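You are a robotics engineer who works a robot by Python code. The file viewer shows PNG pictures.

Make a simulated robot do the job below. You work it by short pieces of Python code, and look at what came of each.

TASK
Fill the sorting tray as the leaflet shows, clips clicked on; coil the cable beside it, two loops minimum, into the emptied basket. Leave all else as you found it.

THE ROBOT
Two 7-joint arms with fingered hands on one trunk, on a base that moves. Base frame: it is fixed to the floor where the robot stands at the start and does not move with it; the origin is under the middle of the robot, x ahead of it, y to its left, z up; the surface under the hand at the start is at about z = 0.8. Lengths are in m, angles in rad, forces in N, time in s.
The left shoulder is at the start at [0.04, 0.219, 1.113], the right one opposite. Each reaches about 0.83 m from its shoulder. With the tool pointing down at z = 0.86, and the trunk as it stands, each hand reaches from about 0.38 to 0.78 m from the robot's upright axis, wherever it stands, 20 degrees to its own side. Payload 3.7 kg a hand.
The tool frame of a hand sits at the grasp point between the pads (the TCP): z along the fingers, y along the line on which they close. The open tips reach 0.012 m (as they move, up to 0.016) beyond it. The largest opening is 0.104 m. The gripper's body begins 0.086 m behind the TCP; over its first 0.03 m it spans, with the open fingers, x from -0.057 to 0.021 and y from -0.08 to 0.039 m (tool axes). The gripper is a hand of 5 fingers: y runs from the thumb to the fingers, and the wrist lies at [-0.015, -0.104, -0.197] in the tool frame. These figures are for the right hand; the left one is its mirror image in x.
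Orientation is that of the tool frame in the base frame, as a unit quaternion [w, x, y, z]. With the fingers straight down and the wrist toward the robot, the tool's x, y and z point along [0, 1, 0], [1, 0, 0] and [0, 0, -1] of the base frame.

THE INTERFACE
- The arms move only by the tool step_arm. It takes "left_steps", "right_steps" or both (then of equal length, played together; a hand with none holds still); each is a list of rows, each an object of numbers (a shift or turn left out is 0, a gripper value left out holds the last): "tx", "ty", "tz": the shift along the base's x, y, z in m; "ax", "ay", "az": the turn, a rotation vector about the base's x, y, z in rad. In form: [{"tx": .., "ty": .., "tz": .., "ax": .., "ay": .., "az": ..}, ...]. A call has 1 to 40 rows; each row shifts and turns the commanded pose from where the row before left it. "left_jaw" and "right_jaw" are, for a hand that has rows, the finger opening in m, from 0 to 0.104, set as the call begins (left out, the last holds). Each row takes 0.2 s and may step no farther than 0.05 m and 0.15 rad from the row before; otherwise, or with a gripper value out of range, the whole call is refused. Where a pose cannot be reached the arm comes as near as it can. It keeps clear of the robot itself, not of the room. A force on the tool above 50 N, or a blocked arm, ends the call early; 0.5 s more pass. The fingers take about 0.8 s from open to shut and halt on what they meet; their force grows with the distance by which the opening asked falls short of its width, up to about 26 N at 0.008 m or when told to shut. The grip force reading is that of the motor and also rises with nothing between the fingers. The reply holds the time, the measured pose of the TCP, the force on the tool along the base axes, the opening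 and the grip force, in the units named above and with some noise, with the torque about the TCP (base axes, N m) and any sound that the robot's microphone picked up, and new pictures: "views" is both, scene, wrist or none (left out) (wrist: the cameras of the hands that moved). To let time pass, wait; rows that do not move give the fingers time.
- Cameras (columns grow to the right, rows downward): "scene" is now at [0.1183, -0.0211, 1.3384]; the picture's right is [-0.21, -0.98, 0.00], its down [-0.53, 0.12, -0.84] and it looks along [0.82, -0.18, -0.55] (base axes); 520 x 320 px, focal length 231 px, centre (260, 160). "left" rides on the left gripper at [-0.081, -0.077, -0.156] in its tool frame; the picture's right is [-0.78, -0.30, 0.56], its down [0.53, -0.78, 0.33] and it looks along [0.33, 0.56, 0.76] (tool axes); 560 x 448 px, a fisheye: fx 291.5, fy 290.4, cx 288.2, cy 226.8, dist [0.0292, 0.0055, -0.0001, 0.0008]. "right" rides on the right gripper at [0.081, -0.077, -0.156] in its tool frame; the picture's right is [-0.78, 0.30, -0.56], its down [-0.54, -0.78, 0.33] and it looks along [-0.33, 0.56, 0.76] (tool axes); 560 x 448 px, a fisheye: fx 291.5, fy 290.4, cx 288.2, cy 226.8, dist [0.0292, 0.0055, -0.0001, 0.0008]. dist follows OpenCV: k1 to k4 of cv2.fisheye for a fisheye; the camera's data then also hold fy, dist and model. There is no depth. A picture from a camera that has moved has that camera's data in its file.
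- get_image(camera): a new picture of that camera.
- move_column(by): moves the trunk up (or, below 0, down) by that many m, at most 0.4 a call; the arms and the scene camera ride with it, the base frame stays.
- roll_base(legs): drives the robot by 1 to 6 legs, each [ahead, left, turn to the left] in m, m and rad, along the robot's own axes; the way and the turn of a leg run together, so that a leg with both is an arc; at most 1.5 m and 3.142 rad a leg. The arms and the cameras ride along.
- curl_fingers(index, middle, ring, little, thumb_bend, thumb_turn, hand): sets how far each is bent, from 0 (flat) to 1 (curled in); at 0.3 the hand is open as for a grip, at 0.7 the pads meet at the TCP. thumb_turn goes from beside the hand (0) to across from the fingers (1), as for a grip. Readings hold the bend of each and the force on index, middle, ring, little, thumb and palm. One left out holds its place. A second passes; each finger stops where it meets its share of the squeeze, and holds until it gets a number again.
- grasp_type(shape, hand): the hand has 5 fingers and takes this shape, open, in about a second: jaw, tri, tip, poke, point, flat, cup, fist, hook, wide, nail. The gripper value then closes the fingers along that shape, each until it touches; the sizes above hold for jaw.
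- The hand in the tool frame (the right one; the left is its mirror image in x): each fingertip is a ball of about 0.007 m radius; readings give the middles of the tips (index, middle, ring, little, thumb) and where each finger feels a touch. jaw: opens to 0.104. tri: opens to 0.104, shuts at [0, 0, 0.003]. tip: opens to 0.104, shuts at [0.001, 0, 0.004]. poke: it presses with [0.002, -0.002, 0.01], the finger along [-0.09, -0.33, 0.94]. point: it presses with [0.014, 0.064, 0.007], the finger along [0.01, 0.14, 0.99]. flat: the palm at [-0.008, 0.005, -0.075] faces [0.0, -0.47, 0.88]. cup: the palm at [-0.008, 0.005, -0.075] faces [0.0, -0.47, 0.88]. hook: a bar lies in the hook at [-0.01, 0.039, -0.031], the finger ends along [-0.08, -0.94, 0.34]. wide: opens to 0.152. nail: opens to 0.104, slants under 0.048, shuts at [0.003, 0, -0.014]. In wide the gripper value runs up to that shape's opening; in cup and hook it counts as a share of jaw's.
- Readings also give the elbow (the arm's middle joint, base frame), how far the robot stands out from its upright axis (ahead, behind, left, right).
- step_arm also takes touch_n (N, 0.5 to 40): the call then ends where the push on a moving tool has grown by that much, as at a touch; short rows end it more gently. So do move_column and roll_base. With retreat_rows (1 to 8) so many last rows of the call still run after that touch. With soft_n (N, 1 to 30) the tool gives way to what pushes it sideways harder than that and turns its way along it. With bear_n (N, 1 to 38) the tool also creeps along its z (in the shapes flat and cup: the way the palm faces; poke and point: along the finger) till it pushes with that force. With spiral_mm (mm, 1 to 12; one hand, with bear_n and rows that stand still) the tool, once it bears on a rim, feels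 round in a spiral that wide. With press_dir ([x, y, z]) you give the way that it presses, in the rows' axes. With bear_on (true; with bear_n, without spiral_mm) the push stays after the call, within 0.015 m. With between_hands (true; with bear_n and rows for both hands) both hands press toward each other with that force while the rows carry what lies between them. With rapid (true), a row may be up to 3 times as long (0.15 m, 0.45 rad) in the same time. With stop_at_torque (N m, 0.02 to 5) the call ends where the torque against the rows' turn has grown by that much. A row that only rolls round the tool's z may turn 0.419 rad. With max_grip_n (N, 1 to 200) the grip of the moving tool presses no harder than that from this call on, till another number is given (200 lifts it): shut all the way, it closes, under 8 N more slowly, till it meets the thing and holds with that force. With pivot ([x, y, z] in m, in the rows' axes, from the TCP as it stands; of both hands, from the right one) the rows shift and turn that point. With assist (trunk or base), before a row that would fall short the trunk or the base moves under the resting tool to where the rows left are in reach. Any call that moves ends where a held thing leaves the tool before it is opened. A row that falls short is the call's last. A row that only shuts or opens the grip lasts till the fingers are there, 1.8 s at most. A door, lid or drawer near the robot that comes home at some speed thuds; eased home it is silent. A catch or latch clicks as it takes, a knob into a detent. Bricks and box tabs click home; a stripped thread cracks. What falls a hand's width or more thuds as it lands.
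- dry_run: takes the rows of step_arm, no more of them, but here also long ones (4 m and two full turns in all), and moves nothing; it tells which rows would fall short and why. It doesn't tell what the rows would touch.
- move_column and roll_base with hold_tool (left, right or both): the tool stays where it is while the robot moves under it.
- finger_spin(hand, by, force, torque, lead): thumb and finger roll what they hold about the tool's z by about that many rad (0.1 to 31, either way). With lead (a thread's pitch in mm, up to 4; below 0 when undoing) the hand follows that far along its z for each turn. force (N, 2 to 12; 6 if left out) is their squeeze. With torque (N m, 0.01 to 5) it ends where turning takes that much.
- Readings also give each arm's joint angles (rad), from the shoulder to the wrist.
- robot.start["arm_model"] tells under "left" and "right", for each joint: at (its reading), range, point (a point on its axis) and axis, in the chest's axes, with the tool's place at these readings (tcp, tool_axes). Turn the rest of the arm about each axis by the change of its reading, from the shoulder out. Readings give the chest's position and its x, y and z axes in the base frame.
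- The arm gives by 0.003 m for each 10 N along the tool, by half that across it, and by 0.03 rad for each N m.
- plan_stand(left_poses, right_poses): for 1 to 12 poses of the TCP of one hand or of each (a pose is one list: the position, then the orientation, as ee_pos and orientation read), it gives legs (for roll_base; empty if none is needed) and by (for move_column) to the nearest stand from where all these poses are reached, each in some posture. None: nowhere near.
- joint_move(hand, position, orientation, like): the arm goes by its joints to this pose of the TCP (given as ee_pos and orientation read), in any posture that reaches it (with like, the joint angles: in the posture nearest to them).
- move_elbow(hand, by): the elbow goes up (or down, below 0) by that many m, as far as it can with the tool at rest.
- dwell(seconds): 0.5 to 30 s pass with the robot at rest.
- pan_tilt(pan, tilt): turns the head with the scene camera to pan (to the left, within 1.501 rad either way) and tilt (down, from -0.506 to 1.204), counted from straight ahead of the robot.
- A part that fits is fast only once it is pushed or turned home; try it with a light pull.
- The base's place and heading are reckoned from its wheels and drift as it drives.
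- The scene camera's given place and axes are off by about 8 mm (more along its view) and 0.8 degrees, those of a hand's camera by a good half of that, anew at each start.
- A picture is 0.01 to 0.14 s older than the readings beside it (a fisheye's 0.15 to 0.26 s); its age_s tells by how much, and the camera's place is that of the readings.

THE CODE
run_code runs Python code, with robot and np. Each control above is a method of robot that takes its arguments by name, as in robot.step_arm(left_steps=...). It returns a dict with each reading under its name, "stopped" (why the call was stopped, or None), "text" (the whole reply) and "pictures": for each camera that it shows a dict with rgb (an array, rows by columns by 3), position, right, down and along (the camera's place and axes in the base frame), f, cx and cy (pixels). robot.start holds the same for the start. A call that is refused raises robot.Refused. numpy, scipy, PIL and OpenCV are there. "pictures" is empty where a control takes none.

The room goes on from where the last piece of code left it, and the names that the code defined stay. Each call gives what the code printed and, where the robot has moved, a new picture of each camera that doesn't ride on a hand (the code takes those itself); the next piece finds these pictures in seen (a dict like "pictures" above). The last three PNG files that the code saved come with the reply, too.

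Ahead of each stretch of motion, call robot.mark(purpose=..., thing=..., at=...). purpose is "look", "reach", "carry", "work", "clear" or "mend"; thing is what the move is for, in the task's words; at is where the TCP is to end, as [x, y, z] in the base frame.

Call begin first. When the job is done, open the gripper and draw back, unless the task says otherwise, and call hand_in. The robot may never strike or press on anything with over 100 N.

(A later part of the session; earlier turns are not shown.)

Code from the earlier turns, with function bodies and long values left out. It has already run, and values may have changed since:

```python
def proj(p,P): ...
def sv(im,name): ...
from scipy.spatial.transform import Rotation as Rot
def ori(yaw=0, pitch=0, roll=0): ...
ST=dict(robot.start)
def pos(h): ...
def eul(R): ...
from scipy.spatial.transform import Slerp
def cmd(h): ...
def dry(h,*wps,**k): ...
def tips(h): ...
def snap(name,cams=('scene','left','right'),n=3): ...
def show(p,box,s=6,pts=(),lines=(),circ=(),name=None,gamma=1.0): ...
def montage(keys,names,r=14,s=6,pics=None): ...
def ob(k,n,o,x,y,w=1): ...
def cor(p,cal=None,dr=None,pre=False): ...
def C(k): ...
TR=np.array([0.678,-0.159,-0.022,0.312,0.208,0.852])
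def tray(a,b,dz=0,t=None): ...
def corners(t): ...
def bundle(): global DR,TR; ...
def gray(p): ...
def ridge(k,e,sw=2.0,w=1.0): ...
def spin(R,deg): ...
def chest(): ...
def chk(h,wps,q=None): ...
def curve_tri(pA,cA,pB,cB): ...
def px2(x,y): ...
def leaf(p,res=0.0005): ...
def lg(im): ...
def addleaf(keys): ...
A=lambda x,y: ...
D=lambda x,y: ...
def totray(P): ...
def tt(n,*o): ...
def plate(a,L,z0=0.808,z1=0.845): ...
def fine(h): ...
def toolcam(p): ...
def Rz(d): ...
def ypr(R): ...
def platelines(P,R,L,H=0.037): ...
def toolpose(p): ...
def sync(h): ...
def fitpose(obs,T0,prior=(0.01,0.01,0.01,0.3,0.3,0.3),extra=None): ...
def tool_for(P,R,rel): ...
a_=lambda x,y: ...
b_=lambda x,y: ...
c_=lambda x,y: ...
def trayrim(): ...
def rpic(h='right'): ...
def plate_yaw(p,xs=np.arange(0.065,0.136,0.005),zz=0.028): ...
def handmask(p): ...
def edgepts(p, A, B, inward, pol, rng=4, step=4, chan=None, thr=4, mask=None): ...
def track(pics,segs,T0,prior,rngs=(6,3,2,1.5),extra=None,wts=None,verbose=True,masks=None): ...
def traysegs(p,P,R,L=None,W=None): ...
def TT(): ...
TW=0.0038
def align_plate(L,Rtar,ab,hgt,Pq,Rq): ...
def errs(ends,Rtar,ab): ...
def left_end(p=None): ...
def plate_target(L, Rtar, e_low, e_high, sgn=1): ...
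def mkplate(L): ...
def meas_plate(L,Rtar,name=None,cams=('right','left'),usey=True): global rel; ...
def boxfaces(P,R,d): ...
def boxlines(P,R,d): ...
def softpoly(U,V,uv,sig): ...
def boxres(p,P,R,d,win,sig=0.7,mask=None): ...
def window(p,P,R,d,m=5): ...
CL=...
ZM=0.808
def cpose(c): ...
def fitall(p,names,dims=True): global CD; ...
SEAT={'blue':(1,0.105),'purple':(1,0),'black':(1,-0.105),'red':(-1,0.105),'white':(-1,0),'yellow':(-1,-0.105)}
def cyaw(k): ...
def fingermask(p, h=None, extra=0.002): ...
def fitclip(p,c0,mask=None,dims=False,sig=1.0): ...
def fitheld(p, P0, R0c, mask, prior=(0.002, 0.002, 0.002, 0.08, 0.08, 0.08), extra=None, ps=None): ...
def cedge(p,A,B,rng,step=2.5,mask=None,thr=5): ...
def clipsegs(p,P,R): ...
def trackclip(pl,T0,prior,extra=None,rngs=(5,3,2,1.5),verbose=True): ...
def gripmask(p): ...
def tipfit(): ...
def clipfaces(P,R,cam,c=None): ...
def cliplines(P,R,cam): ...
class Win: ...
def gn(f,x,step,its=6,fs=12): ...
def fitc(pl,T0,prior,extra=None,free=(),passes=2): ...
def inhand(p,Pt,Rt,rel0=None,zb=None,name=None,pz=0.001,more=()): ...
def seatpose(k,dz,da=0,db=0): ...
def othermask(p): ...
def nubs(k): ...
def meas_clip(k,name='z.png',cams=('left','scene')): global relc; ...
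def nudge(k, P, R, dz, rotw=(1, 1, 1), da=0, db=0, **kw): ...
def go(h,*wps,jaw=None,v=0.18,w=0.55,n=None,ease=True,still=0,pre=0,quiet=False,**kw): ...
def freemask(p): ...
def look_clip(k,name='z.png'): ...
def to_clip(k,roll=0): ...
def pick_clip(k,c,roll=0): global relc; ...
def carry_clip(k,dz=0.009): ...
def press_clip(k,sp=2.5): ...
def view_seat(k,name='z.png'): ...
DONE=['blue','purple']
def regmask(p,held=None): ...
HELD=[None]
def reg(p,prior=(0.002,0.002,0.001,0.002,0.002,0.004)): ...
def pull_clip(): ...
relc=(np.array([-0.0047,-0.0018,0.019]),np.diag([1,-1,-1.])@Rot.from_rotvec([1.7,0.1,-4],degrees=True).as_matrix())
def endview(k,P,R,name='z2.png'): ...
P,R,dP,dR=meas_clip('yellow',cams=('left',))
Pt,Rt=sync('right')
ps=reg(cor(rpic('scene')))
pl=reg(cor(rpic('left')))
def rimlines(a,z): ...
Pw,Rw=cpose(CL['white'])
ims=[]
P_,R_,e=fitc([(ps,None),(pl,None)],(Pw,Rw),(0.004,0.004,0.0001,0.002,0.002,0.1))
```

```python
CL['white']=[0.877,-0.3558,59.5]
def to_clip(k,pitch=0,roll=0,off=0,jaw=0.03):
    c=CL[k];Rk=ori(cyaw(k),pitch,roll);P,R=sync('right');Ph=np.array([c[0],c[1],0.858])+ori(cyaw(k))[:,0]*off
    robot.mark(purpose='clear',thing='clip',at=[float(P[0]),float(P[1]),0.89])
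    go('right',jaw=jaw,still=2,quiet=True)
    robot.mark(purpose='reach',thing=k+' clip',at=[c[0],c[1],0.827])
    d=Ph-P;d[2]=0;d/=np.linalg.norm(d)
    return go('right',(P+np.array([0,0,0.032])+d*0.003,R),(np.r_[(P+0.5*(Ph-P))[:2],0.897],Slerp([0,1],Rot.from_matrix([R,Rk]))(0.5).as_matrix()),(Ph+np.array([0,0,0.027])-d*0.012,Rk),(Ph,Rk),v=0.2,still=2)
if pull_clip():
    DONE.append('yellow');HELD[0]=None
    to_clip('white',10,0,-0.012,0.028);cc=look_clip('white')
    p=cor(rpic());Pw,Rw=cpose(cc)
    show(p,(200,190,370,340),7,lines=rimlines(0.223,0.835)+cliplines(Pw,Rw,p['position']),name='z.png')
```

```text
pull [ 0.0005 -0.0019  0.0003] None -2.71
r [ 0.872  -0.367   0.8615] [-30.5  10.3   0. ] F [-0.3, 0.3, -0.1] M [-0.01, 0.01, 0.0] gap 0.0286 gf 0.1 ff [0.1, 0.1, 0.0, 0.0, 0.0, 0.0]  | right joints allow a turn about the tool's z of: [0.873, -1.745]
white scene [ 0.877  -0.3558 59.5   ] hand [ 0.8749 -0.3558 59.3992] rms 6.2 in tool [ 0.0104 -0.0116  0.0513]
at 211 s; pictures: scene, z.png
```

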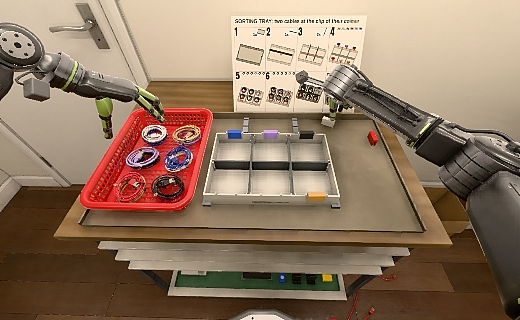

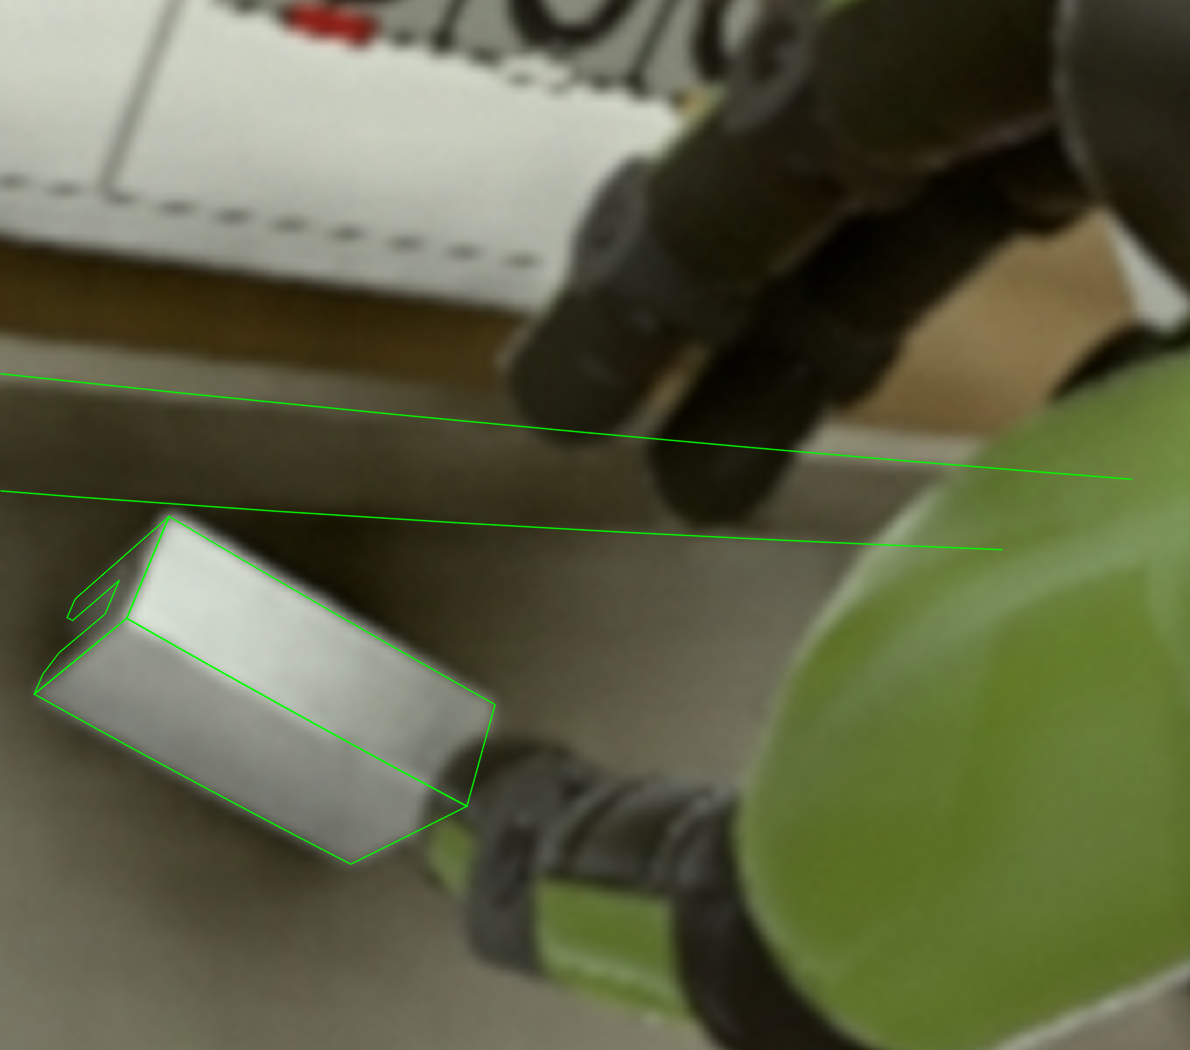

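```python
CL['white']=cc;k='white';Rh=ori(cyaw(k));Rk=ori(cyaw(k),10,0);Pt,Rt=sync('right')
Pg=np.array([cc[0],cc[1],0.8275])+Rh@np.array([-0.0055,-0.0015,0])
r=go('right',(Pg+Rh@np.array([-0.004,0,-0.012]),Rk),(Pg,Rk),jaw=0.021,v=0.025,touch_n=3,still=1)
Pt,Rt=sync('right');p=cor(rpic());c2=look_clip('white')
Pw,Rw=cpose(c2);print('tips in clip frame',np.round((tips('right')[[0,1,4]]-Pw)@Rw,4).tolist(),'a',[totray(t)[0] for t in tips('right')[[0,1]]])
```

```text
r [ 0.872  -0.3581  0.8263] [-30.5  10.3   0. ] F [-0.3, -0.2, -0.2] M [-0.02, 0.01, -0.04] gap 0.021 gf 0.0 ff [0.0, 0.0, 0.0, 0.1, 0.1, 0.1]  | right joints allow a turn about the tool's z of: [0.873, -1.745]
white scene [ 0.8749 -0.3558 59.3992] hand [ 0.8757 -0.3562 60.0439] rms 8.0 in tool [ 0.0048 -0.0002  0.0191]
tips in clip frame [[0.0038, -0.0142, 0.018], [-0.014, -0.0156, 0.0185], [-0.004, 0.0202, 0.0121]] a [np.float64(0.211), np.float64(0.2038)]
at 213 s; pictures: scene, z.png
```

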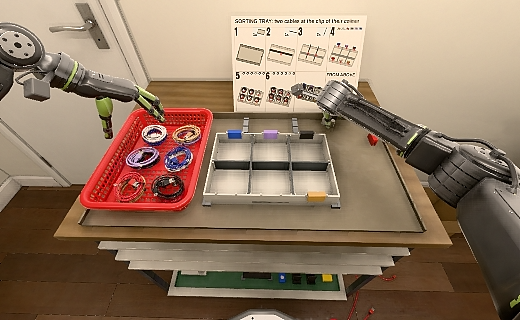

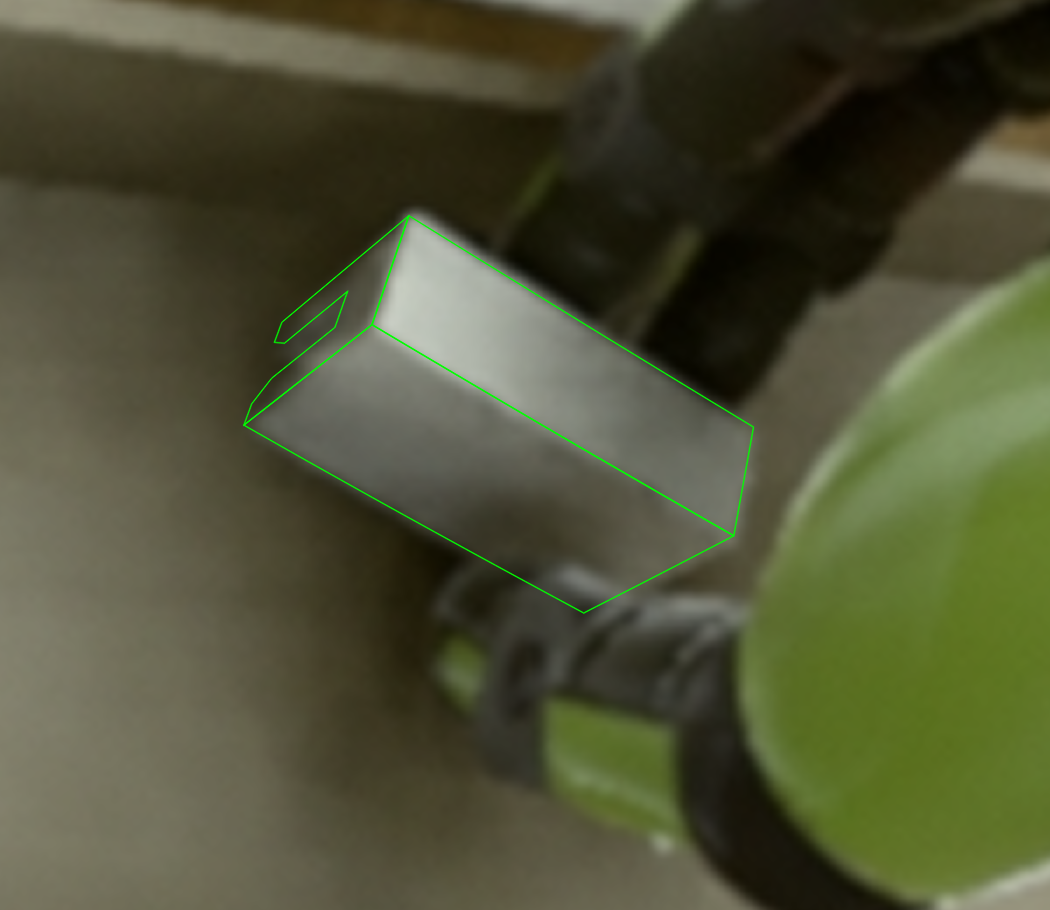

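```python
def close_clip(k,c,tilt=0):
    global relc
    go('right',jaw=0.0,max_grip_n=14,still=4)
    raw=rpic();Pt,Rt=toolpose(raw);p=cor(raw);sync('right')
    a,mid=tipfit();P0,Rc=cpose(c)
    if Rc[:,0]@Rt[:,0]<0: Rc=Rc@np.diag([-1,-1,1.])
    Rc=Rc@Rot.from_euler('x',tilt,degrees=True).as_matrix()
    cm=Pt+Rt@mid
    P,R,e=fitc([(p,gripmask(p))],(P0,Rc),(0.003,0.003,0.001,0.1,0.02,0.1),extra=lambda P,R:[(cm-P)@R[:,1]/0.001],passes=3)
    relc=(Rt.T@(P-Pt),Rt.T@R);print('rel',np.round(relc[0],4),np.round(Rot.from_matrix(np.diag([1,-1,-1.])@relc[1]).as_rotvec(degrees=True),1),'tips yaw',round(-np.degrees(a),1),'mid',np.round(mid,4),'rms',round(e,1))
    show(p,(215,215,335,315),8,lines=cliplines(P,R,p['position']),name='z0.png')
close_clip('white',c2,-5);print(ST['right_fingertips'],ST['right_touch'])
```

```text
r [ 0.8721 -0.3583  0.8263] [-30.5  10.3   0. ] F [0.4, -0.5, 0.7] M [0.0, -0.01, -0.01] gap 0.0099 gf 13.8 ff [5.9, 5.7, 0.0, 0.0, 11.4, 0.0]  | right joints allow a turn about the tool's z of: [0.873, -1.745]
rel [0.0033 0.0006 0.0199] [ 7.3 -0.2 -4.3] tips yaw -2.2 mid [-0.0008 -0.0003  0.0031] rms 11.2
[[0.0084, 0.0121, 0.004], [-0.0101, 0.0114, 0.0047], [-0.0251, -0.0068, -0.0632], [-0.0356, -0.0086, -0.0683], [-0.0008, -0.0124, 0.0019]] [[0.0086, 0.0072, 0.0022], [-0.0091, 0.0064, 0.0029], None, None, [0.0, -0.0076, 0.003]]
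at 215 s; pictures: scene, z0.png
```

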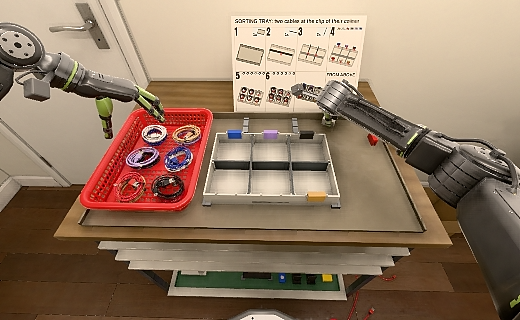

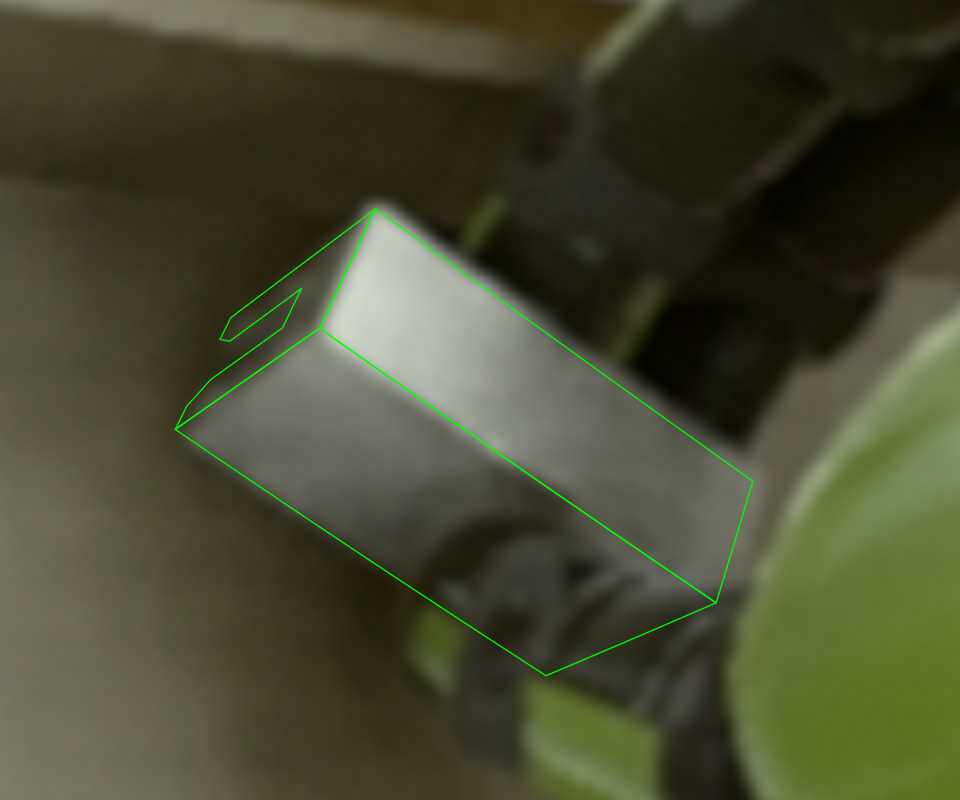

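```python
def carry_clip(k,dz=0.008):
    HELD[0]=k
    Ps,Rs=tool_for(*seatpose(k,dz),relc);P,R=sync('right');d=Ps-P;d[2]=0;d/=np.linalg.norm(d)
    robot.mark(purpose='carry',thing=k+' clip',at=[float(a) for a in Ps])
    go('right',(P+np.array([0,0,0.055])+d*0.004,R),(np.r_[(P+0.35*(Ps-P))[:2],0.905],Slerp([0,1],Rot.from_matrix([R,Rs]))(0.4).as_matrix()),(Ps+np.array([0,0,0.017])-d*0.015,Rs),(Ps,Rs),v=0.18,still=3)
carry_clip('white')
P,R,dP,dR=meas_clip('white',cams=('left',));endview('white',P,R)
```

```text
r [ 0.5749 -0.1605  0.8784] [ 2.6  7.2 -0.6] F [0.1, -0.5, -0.2] M [0.02, -0.01, -0.01] gap 0.0098 gf 14.3 ff [5.4, 5.9, 0.0, 0.0, 11.5, 0.0]  | right joints allow a turn about the tool's z of: [1.222, -4.538]
rel [ 0.0033 -0.0003  0.0167] [ 5.1  2.5 -2.5] tips yaw 0.9 mid [-0.0009 -0.0006  0.0032] rms 14.2
reg [[-0.0003, -0.0002, 0.0003], [-0.0009, 0.0007, 0.0006]] 
clip bottom from seat (a,b,z) mm [-2.2 -0.8 11.8] rot(a,b,z) [-2.9 -2.3  1.1]
at 218 s; pictures: scene, z.png, z2.png
```

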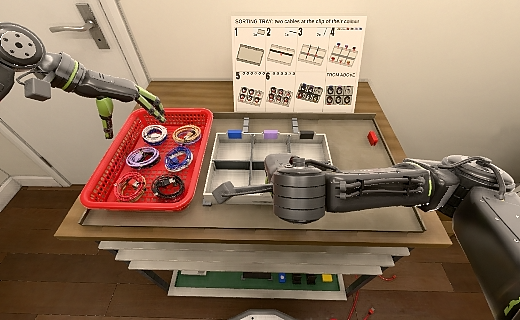

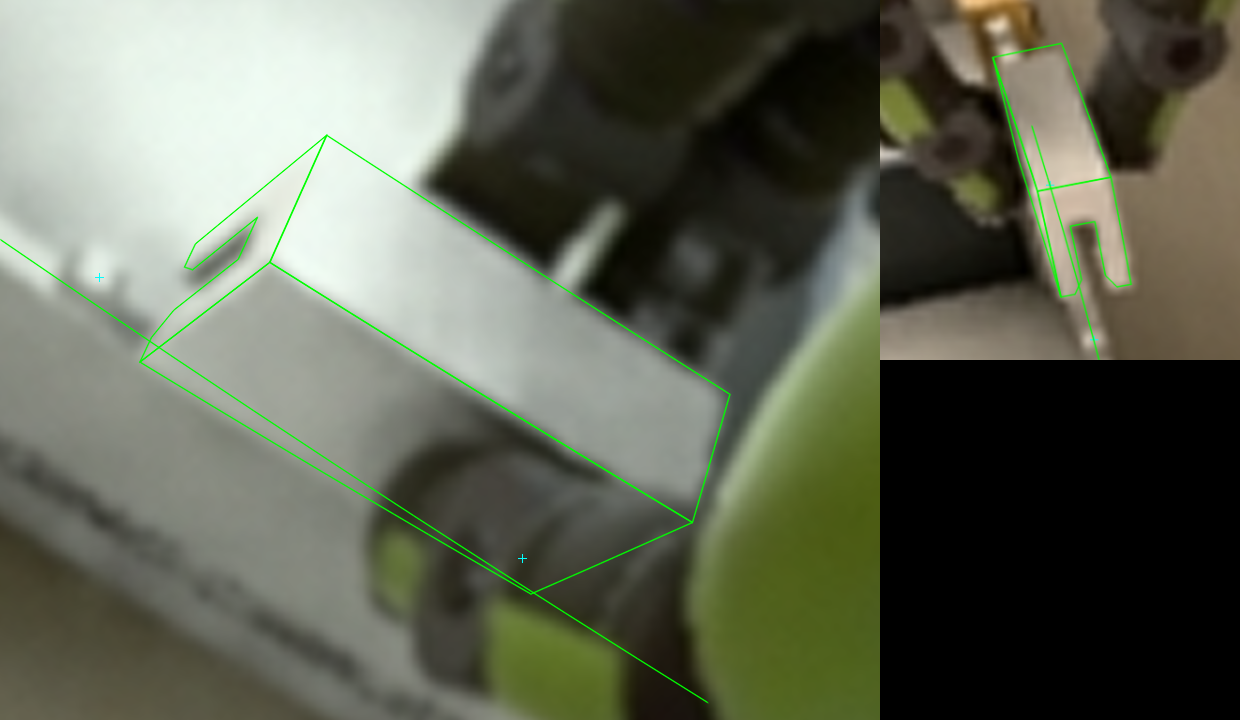

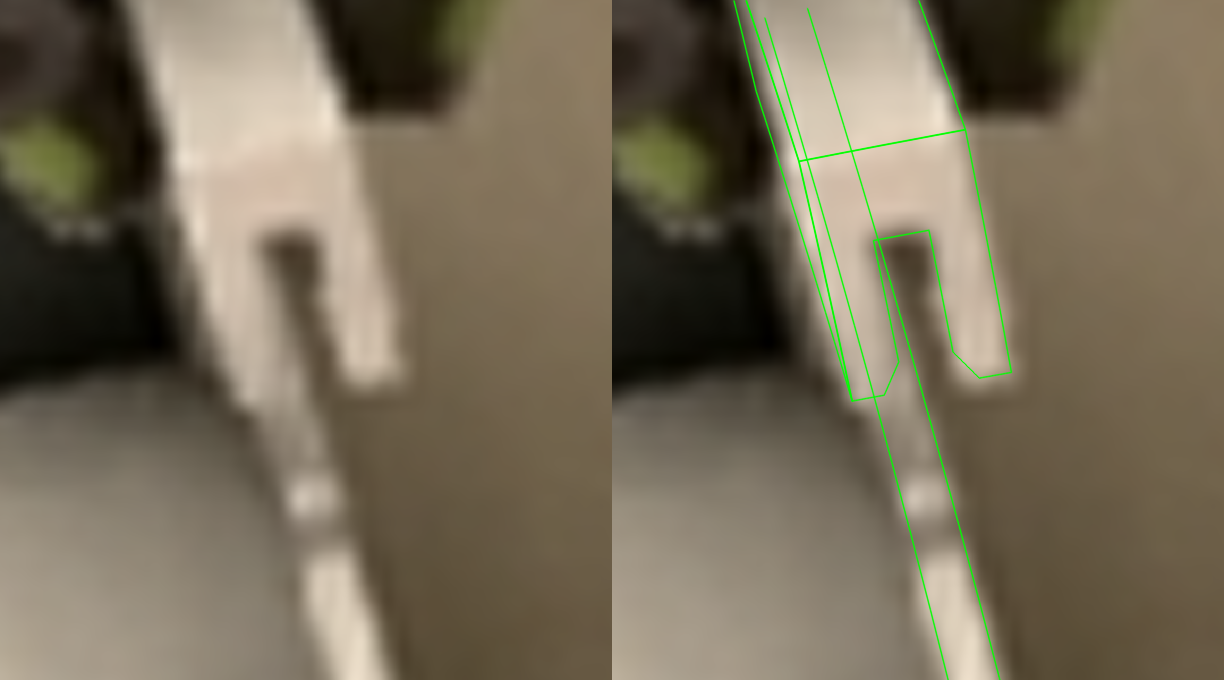

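```python
nudge('white',P,R,0.004,rotw=(0.6,0.8,0.7),still=2)
P,R,dP,dR=meas_clip('white',cams=('left',));endview('white',P,R)
```

```text
r [ 0.5792 -0.1609  0.8702] [1.6 5.9 1.2] F [-0.2, 0.0, -0.8] M [0.01, 0.0, 0.01] gap 0.0098 gf 14.7 ff [5.4, 6.1, 0.0, 0.0, 11.5, 0.1]  | right joints allow a turn about the tool's z of: [1.222, -4.538]
rel [0.0028 0.0001 0.0175] [ 4.6  2.  -0.5] tips yaw 0.9 mid [-0.0009 -0.0006  0.0032] rms 14.8
reg [[0.0, 0.0009, -0.0001], [-0.001, 0.0007, 0.0005]] 
clip bottom from seat (a,b,z) mm [ 1.1 -1.1  3.3] rot(a,b,z) [-0.7 -1.1  2.8]
at 219 s; pictures: scene, z.png, z2.png
```

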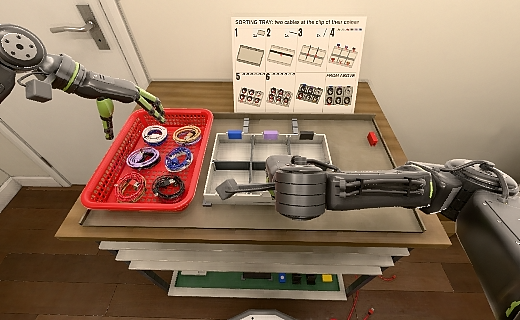

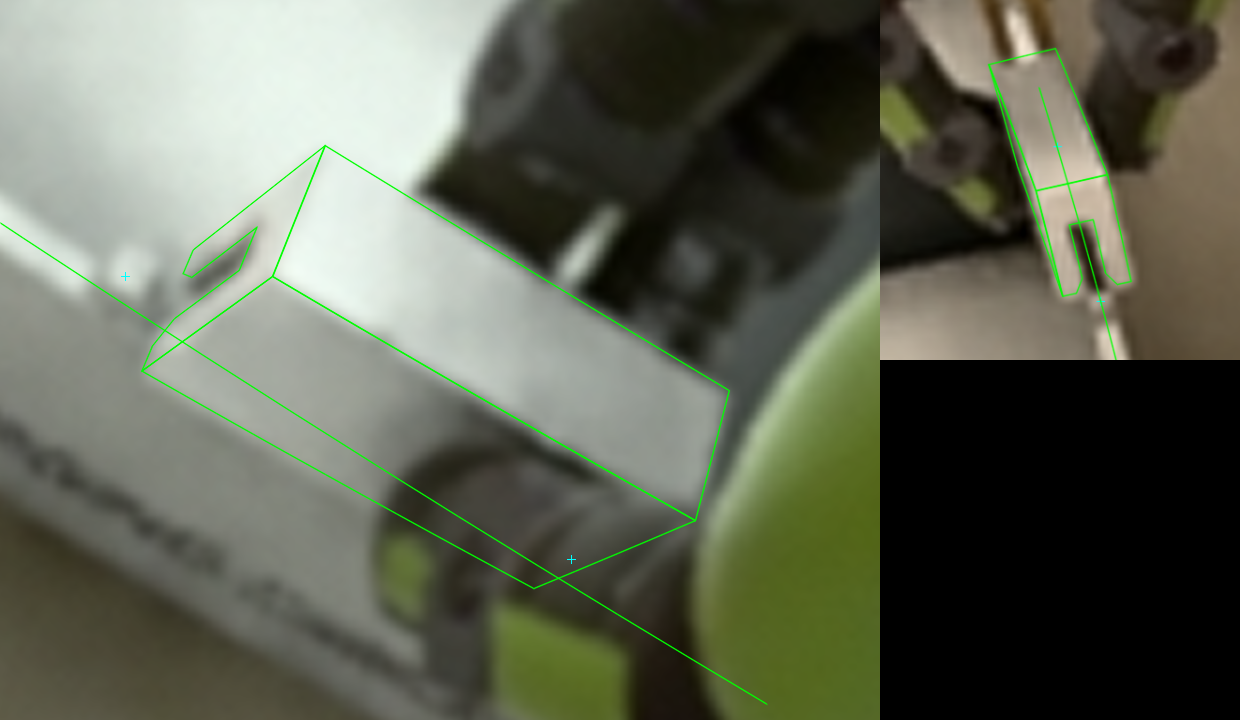

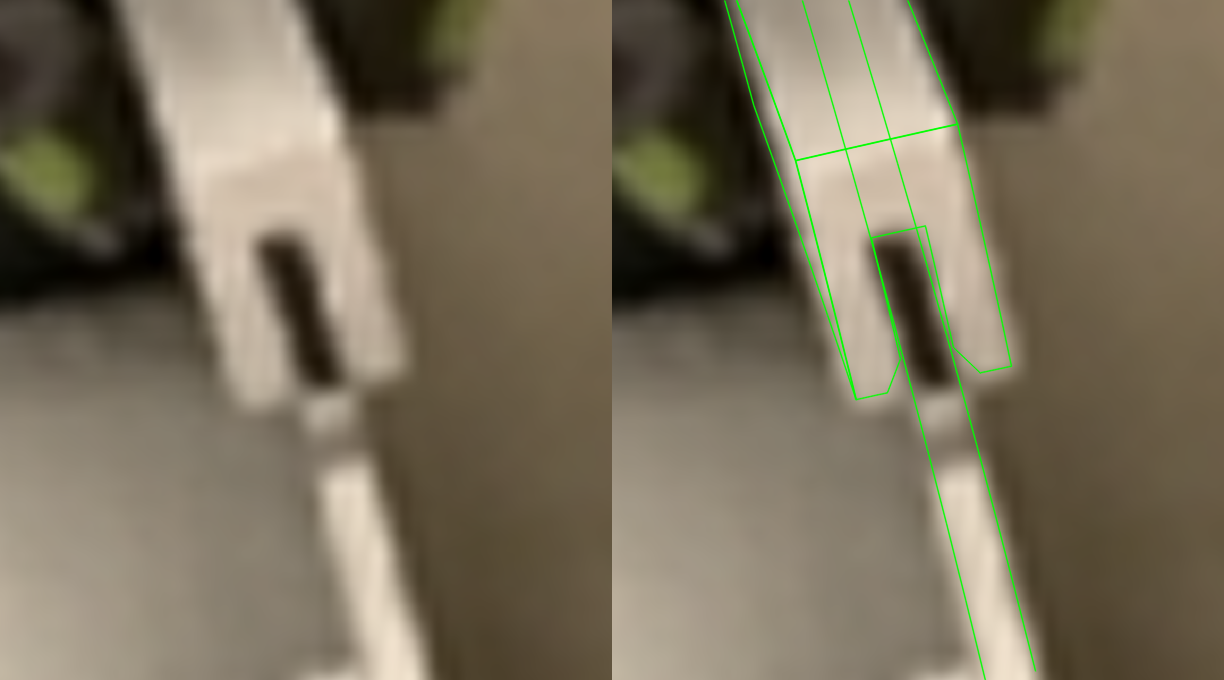

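```python
def press_clip(k,sp=2.2):
    z0=sync('right')[0][2];t0=ST['clock']
    r=go('right',still=2,jaw=0.0,max_grip_n=22,bear_n=16,spiral_mm=sp,press_dir=[0,0,-1])
    print('heard',r.get('heard'),'down',round(z0-pos('right')[2],4),'t',round(ST['clock']-t0,1));return r
Pt,Rt=sync('right')
robot.mark(purpose='work',thing='white clip',at=[float(Pt[0]),float(Pt[1]),float(Pt[2]-0.019)])
r=go('right',(Pt+np.array([-0.0014,0.0009,-0.0022]),Rot.from_euler('z',-1.8,degrees=True).as_matrix()@Rt),v=0.015)
r=press_clip('white')
view_seat('white')
```

```text
r [ 0.5766 -0.1595  0.8681] [-0.2  5.7  1.5] F [0.4, -0.7, 0.1] M [-0.05, 0.04, 0.0] gap 0.0098 gf 13.9 ff [5.4, 6.3, 0.0, 0.1, 11.7, 0.1]  | right joints allow a turn about the tool's z of: [1.222, -4.538]
r [ 0.5787 -0.1606  0.8512] [0.5 4.8 2.2] F [-3.2, -0.9, 3.5] M [-0.02, 0.02, 0.01] gap 0.0084 gf 22.2 ff [9.7, 9.9, 0.0, 0.1, 22.1, 0.0]  STOP:stopped in row 2 (right hand): it sank and bears again, or is held from two sides; the commanded pose is now the measured one | right joints allow a turn about the tool's z of: [1.222, -4.538] | the right tool went since the first touch: [0.0017, -0.001, -0.0154] | heard: snap | stopped in row 2 (right hand): it sank and bears again, or is held from two sides; the commanded pose is now the measured one
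heard snap down 0.0165 t 8.7
at 228 s; pictures: scene, z.png
```

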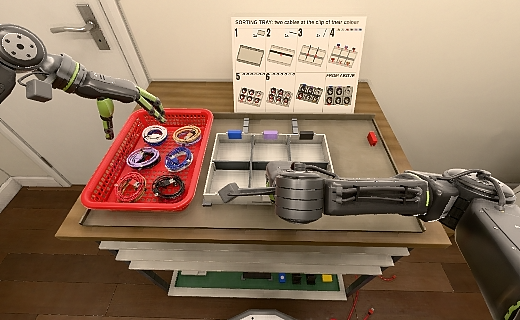

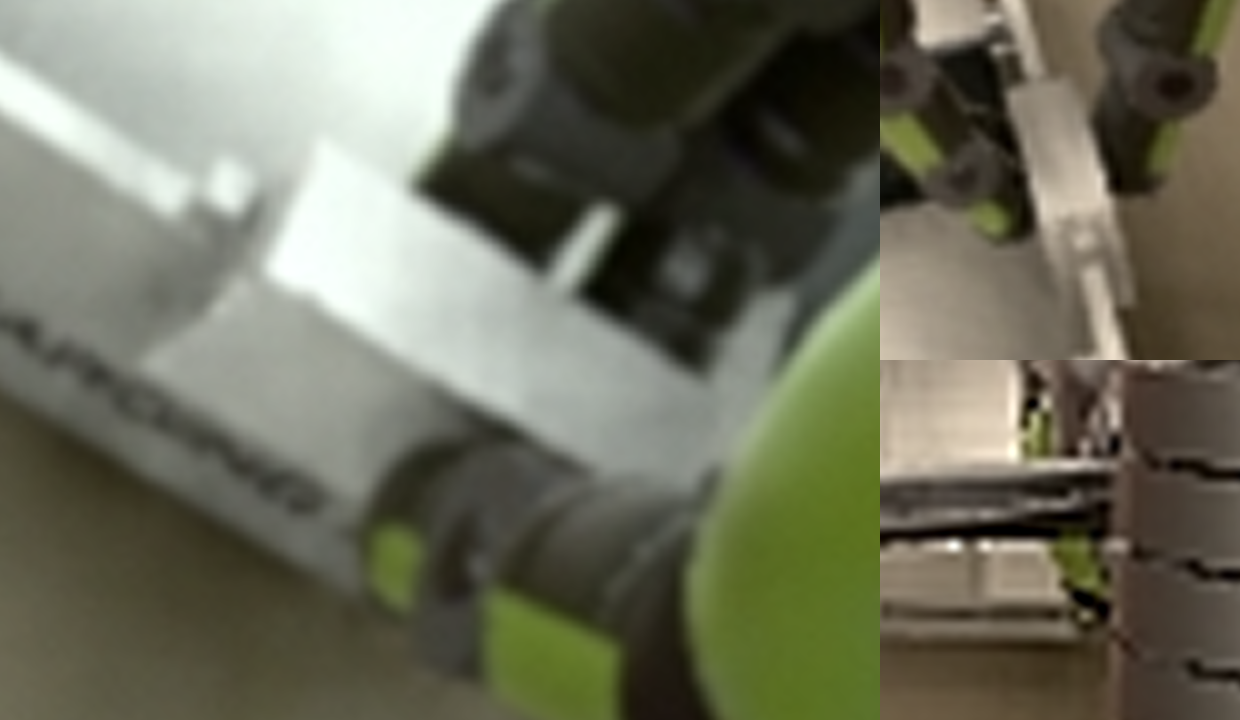

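```python
ok=pull_clip();print(ok)
k='red';c=CL[k];P,R=sync('right')
for roll in(-6,-10,-14):
    Rk=ori(cyaw(k),0,roll);print(roll)
    dry('right',(P+np.array([0,0,0.035]),R),(np.array([c[0],c[1],0.885]),Rk),(np.array([c[0],c[1],0.827]),Rk))
    dry('right',(tray(-0.1056,0.105,0.04),ori(2,2,roll)),(tray(-0.1056,0.105,0.0),ori(2,2,roll)))
```

```text
pull [0.0004 0.     0.0007] None -2.92
True
-6
18 right hand would fall short: row 18 (row 18: the arm is stretched; short by 0.02 m and 0.0 rad; no clear posture reaches the last pose from here; it does with the base 0.1 m ahead and 0.0 to the left; it does with the tool turned by [-0.017, -0.524, 0.0] rad about the base axes; with assist the robot looks for a place from which the rows are in reach)
right fingertips at the last pose, as now bent (base frame): [[0.789, -0.464, 0.823], [0.807, -0.465, 0.826], [0.816, -0.48, 0.896], [0.827, -0.481, 0.902], [0.796, -0.487, 0.826]]
6 every row is in reach
right fingertips at the last pose, as now bent (base frame): [[0.594, -0.043, 0.846], [0.593, -0.06, 0.849], [0.577, -0.07, 0.919], [0.576, -0.081, 0.925], [0.571, -0.051, 0.848]]
-10
18 every row is in reach
right fingertips at the last pose, as now bent (base frame): [[0.79, -0.464, 0.822], [0.807, -0.465, 0.826], [0.811, -0.479, 0.897], [0.822, -0.481, 0.904], [0.797, -0.487, 0.825]]
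6 every row is in reach
right fingertips at the last pose, as now bent (base frame): [[0.594, -0.043, 0.846], [0.593, -0.061, 0.85], [0.577, -0.065, 0.92], [0.576, -0.076, 0.927], [0.571, -0.051, 0.848]]
-14
18 every row is in reach
right fingertips at the last pose, as now bent (base frame): [[0.79, -0.464, 0.822], [0.807, -0.465, 0.827], [0.806, -0.479, 0.898], [0.816, -0.48, 0.906], [0.797, -0.487, 0.826]]
6 every row is in reach
right fingertips at the last pose, as now bent (base frame): [[0.594, -0.043, 0.845], [0.593, -0.061, 0.851], [0.576, -0.06, 0.921], [0.576, -0.071, 0.928], [0.571, -0.051, 0.848]]
at 230 s; pictures: scene
```

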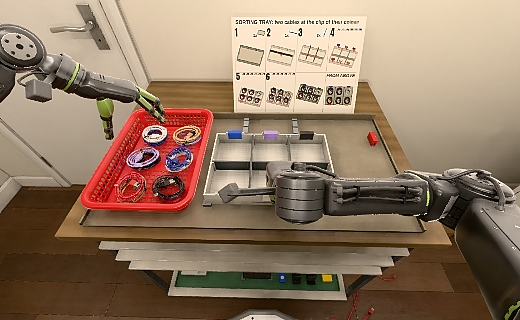

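```python
DONE.append('white');HELD[0]=None
to_clip('red',0,-14,0,0.026);cc=look_clip('red');print(ST['right_joint angles'])
p=cor(rpic());Pw,Rw=cpose(cc)
show(p,(200,200,370,380),6,lines=[[[x,-0.508,z] for x in(0.74,0.86)] for z in(0.808,0.818)]+cliplines(Pw,Rw,p['position']),name='z.png');
```

```text
r [ 0.7984 -0.4729  0.8599] [ 88.6   0.2 -13.8] F [0.2, -0.6, 0.2] M [0.0, 0.01, -0.04] gap 0.0262 gf 0.1 ff [0.0, 0.1, 0.0, 0.1, 0.0, 0.0]  | right joints allow a turn about the tool's z of: [1.047, -0.175]
red scene [ 0.7973 -0.475  -1.4129] hand [ 0.8005 -0.4714 -0.5523] rms 5.2 in tool [0.011  0.0018 0.0513]
[1.312, 0.679, -1.126, 0.66, 1.897, -1.415, -1.752]
at 236 s; pictures: scene, z.png
```

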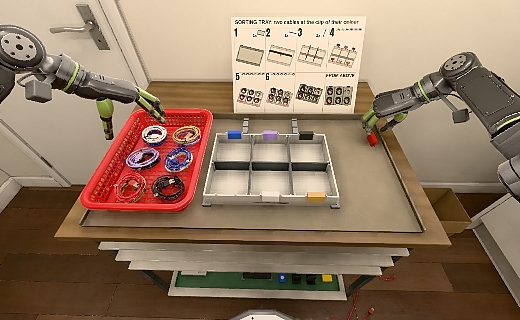

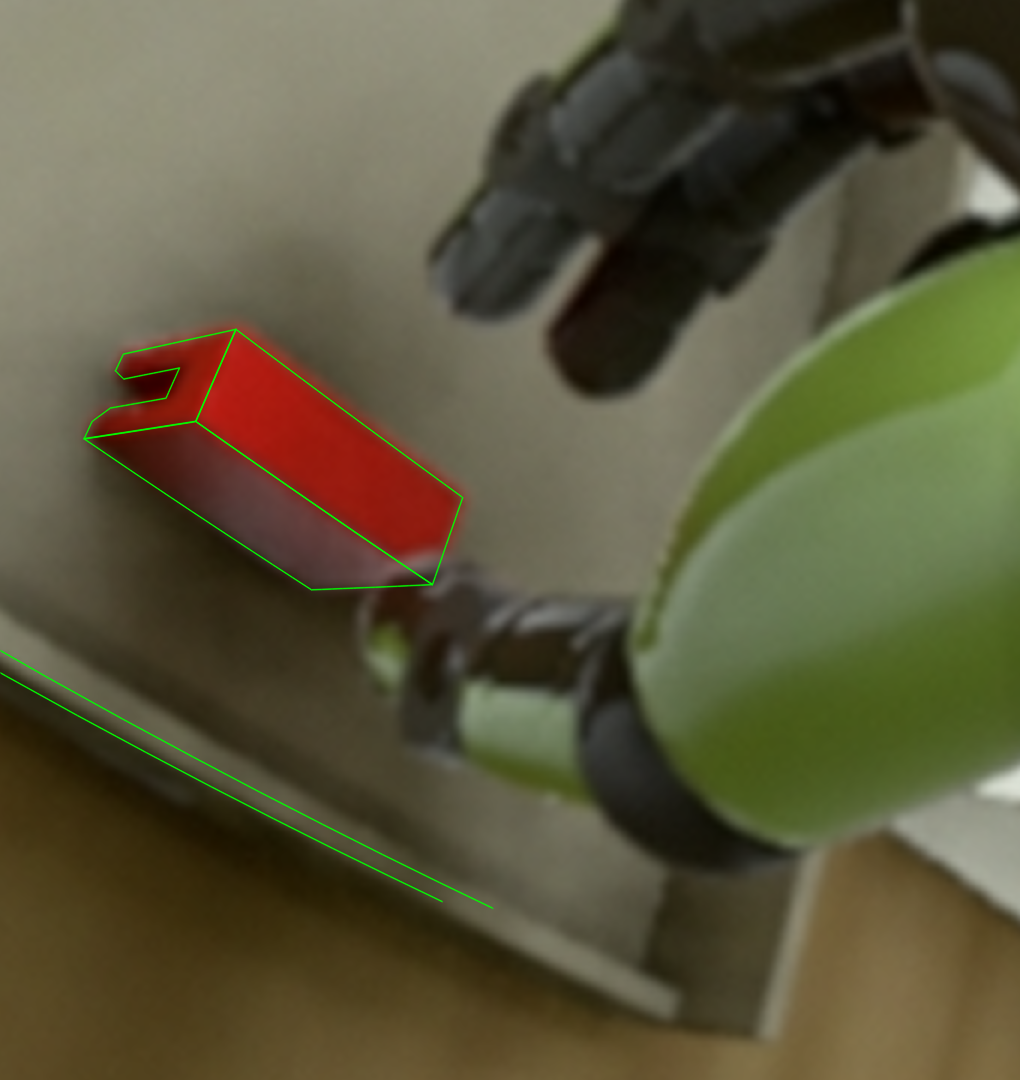

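```python
CL['red']=[0.7997,-0.4722,-0.8];k='red';c=CL[k];Rk=ori(cyaw(k),0,-14);sync('right')
Pg=np.array([c[0]-0.001,c[1]+0.0005,0.8272])
r=go('right',(Pg,Rk),v=0.06,still=2)
c2=look_clip('red');Pw,Rw=cpose(c2);T=(tips('right')[[0,1,4]]-Pw)@Rw;print('tips in clip frame',np.round(T,4).tolist())
if abs(T[:2,1].mean()+T[2,1])/2<0.003 and T[:,2].max()<0.0215:
    close_clip('red',c2)
```

```text
r [ 0.7982 -0.4716  0.8246] [ 89.2   0.1 -13.8] F [-0.2, 0.2, -0.6] M [0.03, 0.02, 0.03] gap 0.0262 gf 0.0 ff [0.1, 0.1, 0.0, 0.1, 0.0, 0.1]  | right joints allow a turn about the tool's z of: [1.047, -0.175]
red scene [ 0.7997 -0.4722 -0.8   ] hand [ 0.8007 -0.4737 -0.9106] rms 6.4 in tool [ 0.0022 -0.0002  0.0166]
tips in clip frame [[-0.0098, 0.0201, 0.0106], [0.0079, 0.0192, 0.0151], [-0.0011, -0.0213, 0.0134]]
r [ 0.7981 -0.4719  0.8245] [ 89.2   0.1 -13.8] F [0.2, -0.9, -0.4] M [-0.01, -0.01, 0.01] gap 0.0074 gf 13.6 ff [6.9, 6.5, 0.0, 0.1, 13.5, 0.1]  | right joints allow a turn about the tool's z of: [1.047, -0.175]
rel [ 0.0026 -0.0018  0.0156] [  2.6 -14.8  -4.2] tips yaw 2.5 mid [ 0.0006 -0.0023  0.0036] rms 7.1
at 239 s; pictures: scene, z.png, z0.png
```

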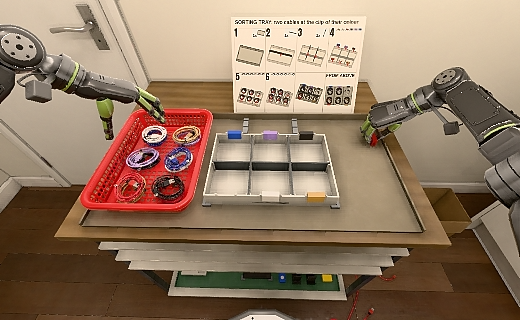

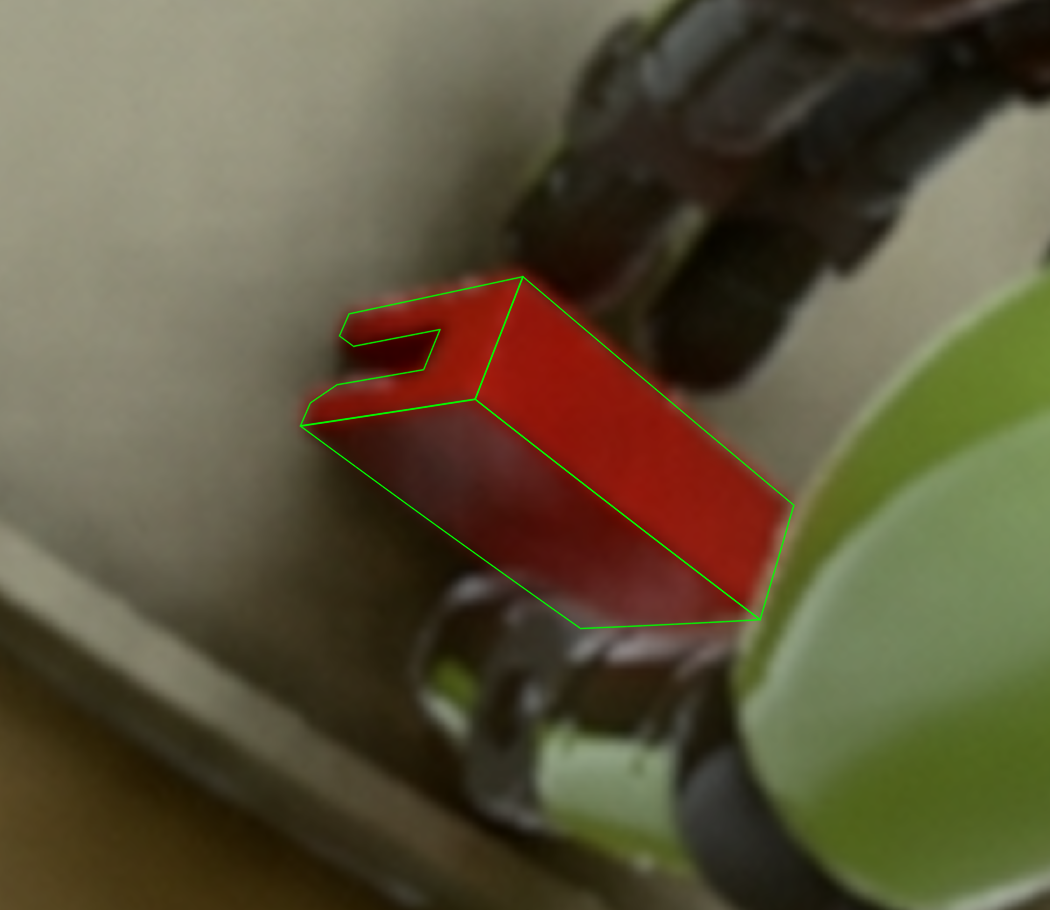

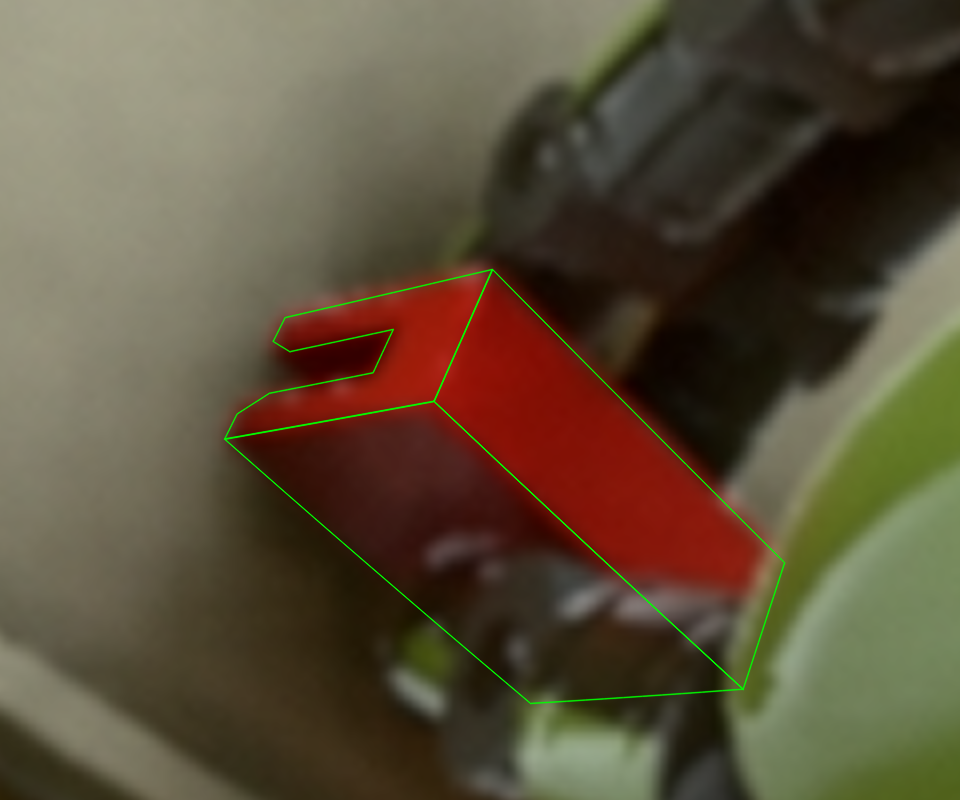

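```python
carry_clip('red')
P,R,dP,dR=meas_clip('red',cams=('left',));endview('red',P,R)
```

```text
r [ 0.5808 -0.0512  0.8774] [  2.9   1.7 -14.8] F [-0.4, 0.1, 1.1] M [-0.02, -0.02, 0.0] gap 0.0074 gf 14.1 ff [6.6, 6.7, 0.0, 0.0, 13.4, 0.1]  | right joints allow a turn about the tool's z of: [0.873, -3.142]
rel [ 0.0027 -0.0016  0.0162] [  2.8 -17.   -2.1] tips yaw 2.5 mid [-0.0003 -0.0022  0.0037] rms 10.8
reg [[0.0005, -0.0014, 0.0006], [-0.0008, 0.0008, 0.0004]] 
clip bottom from seat (a,b,z) mm [-4.   0.   9.7] rot(a,b,z) [2.1 0.9 2.2]
at 244 s; pictures: scene, z.png, z2.png
```

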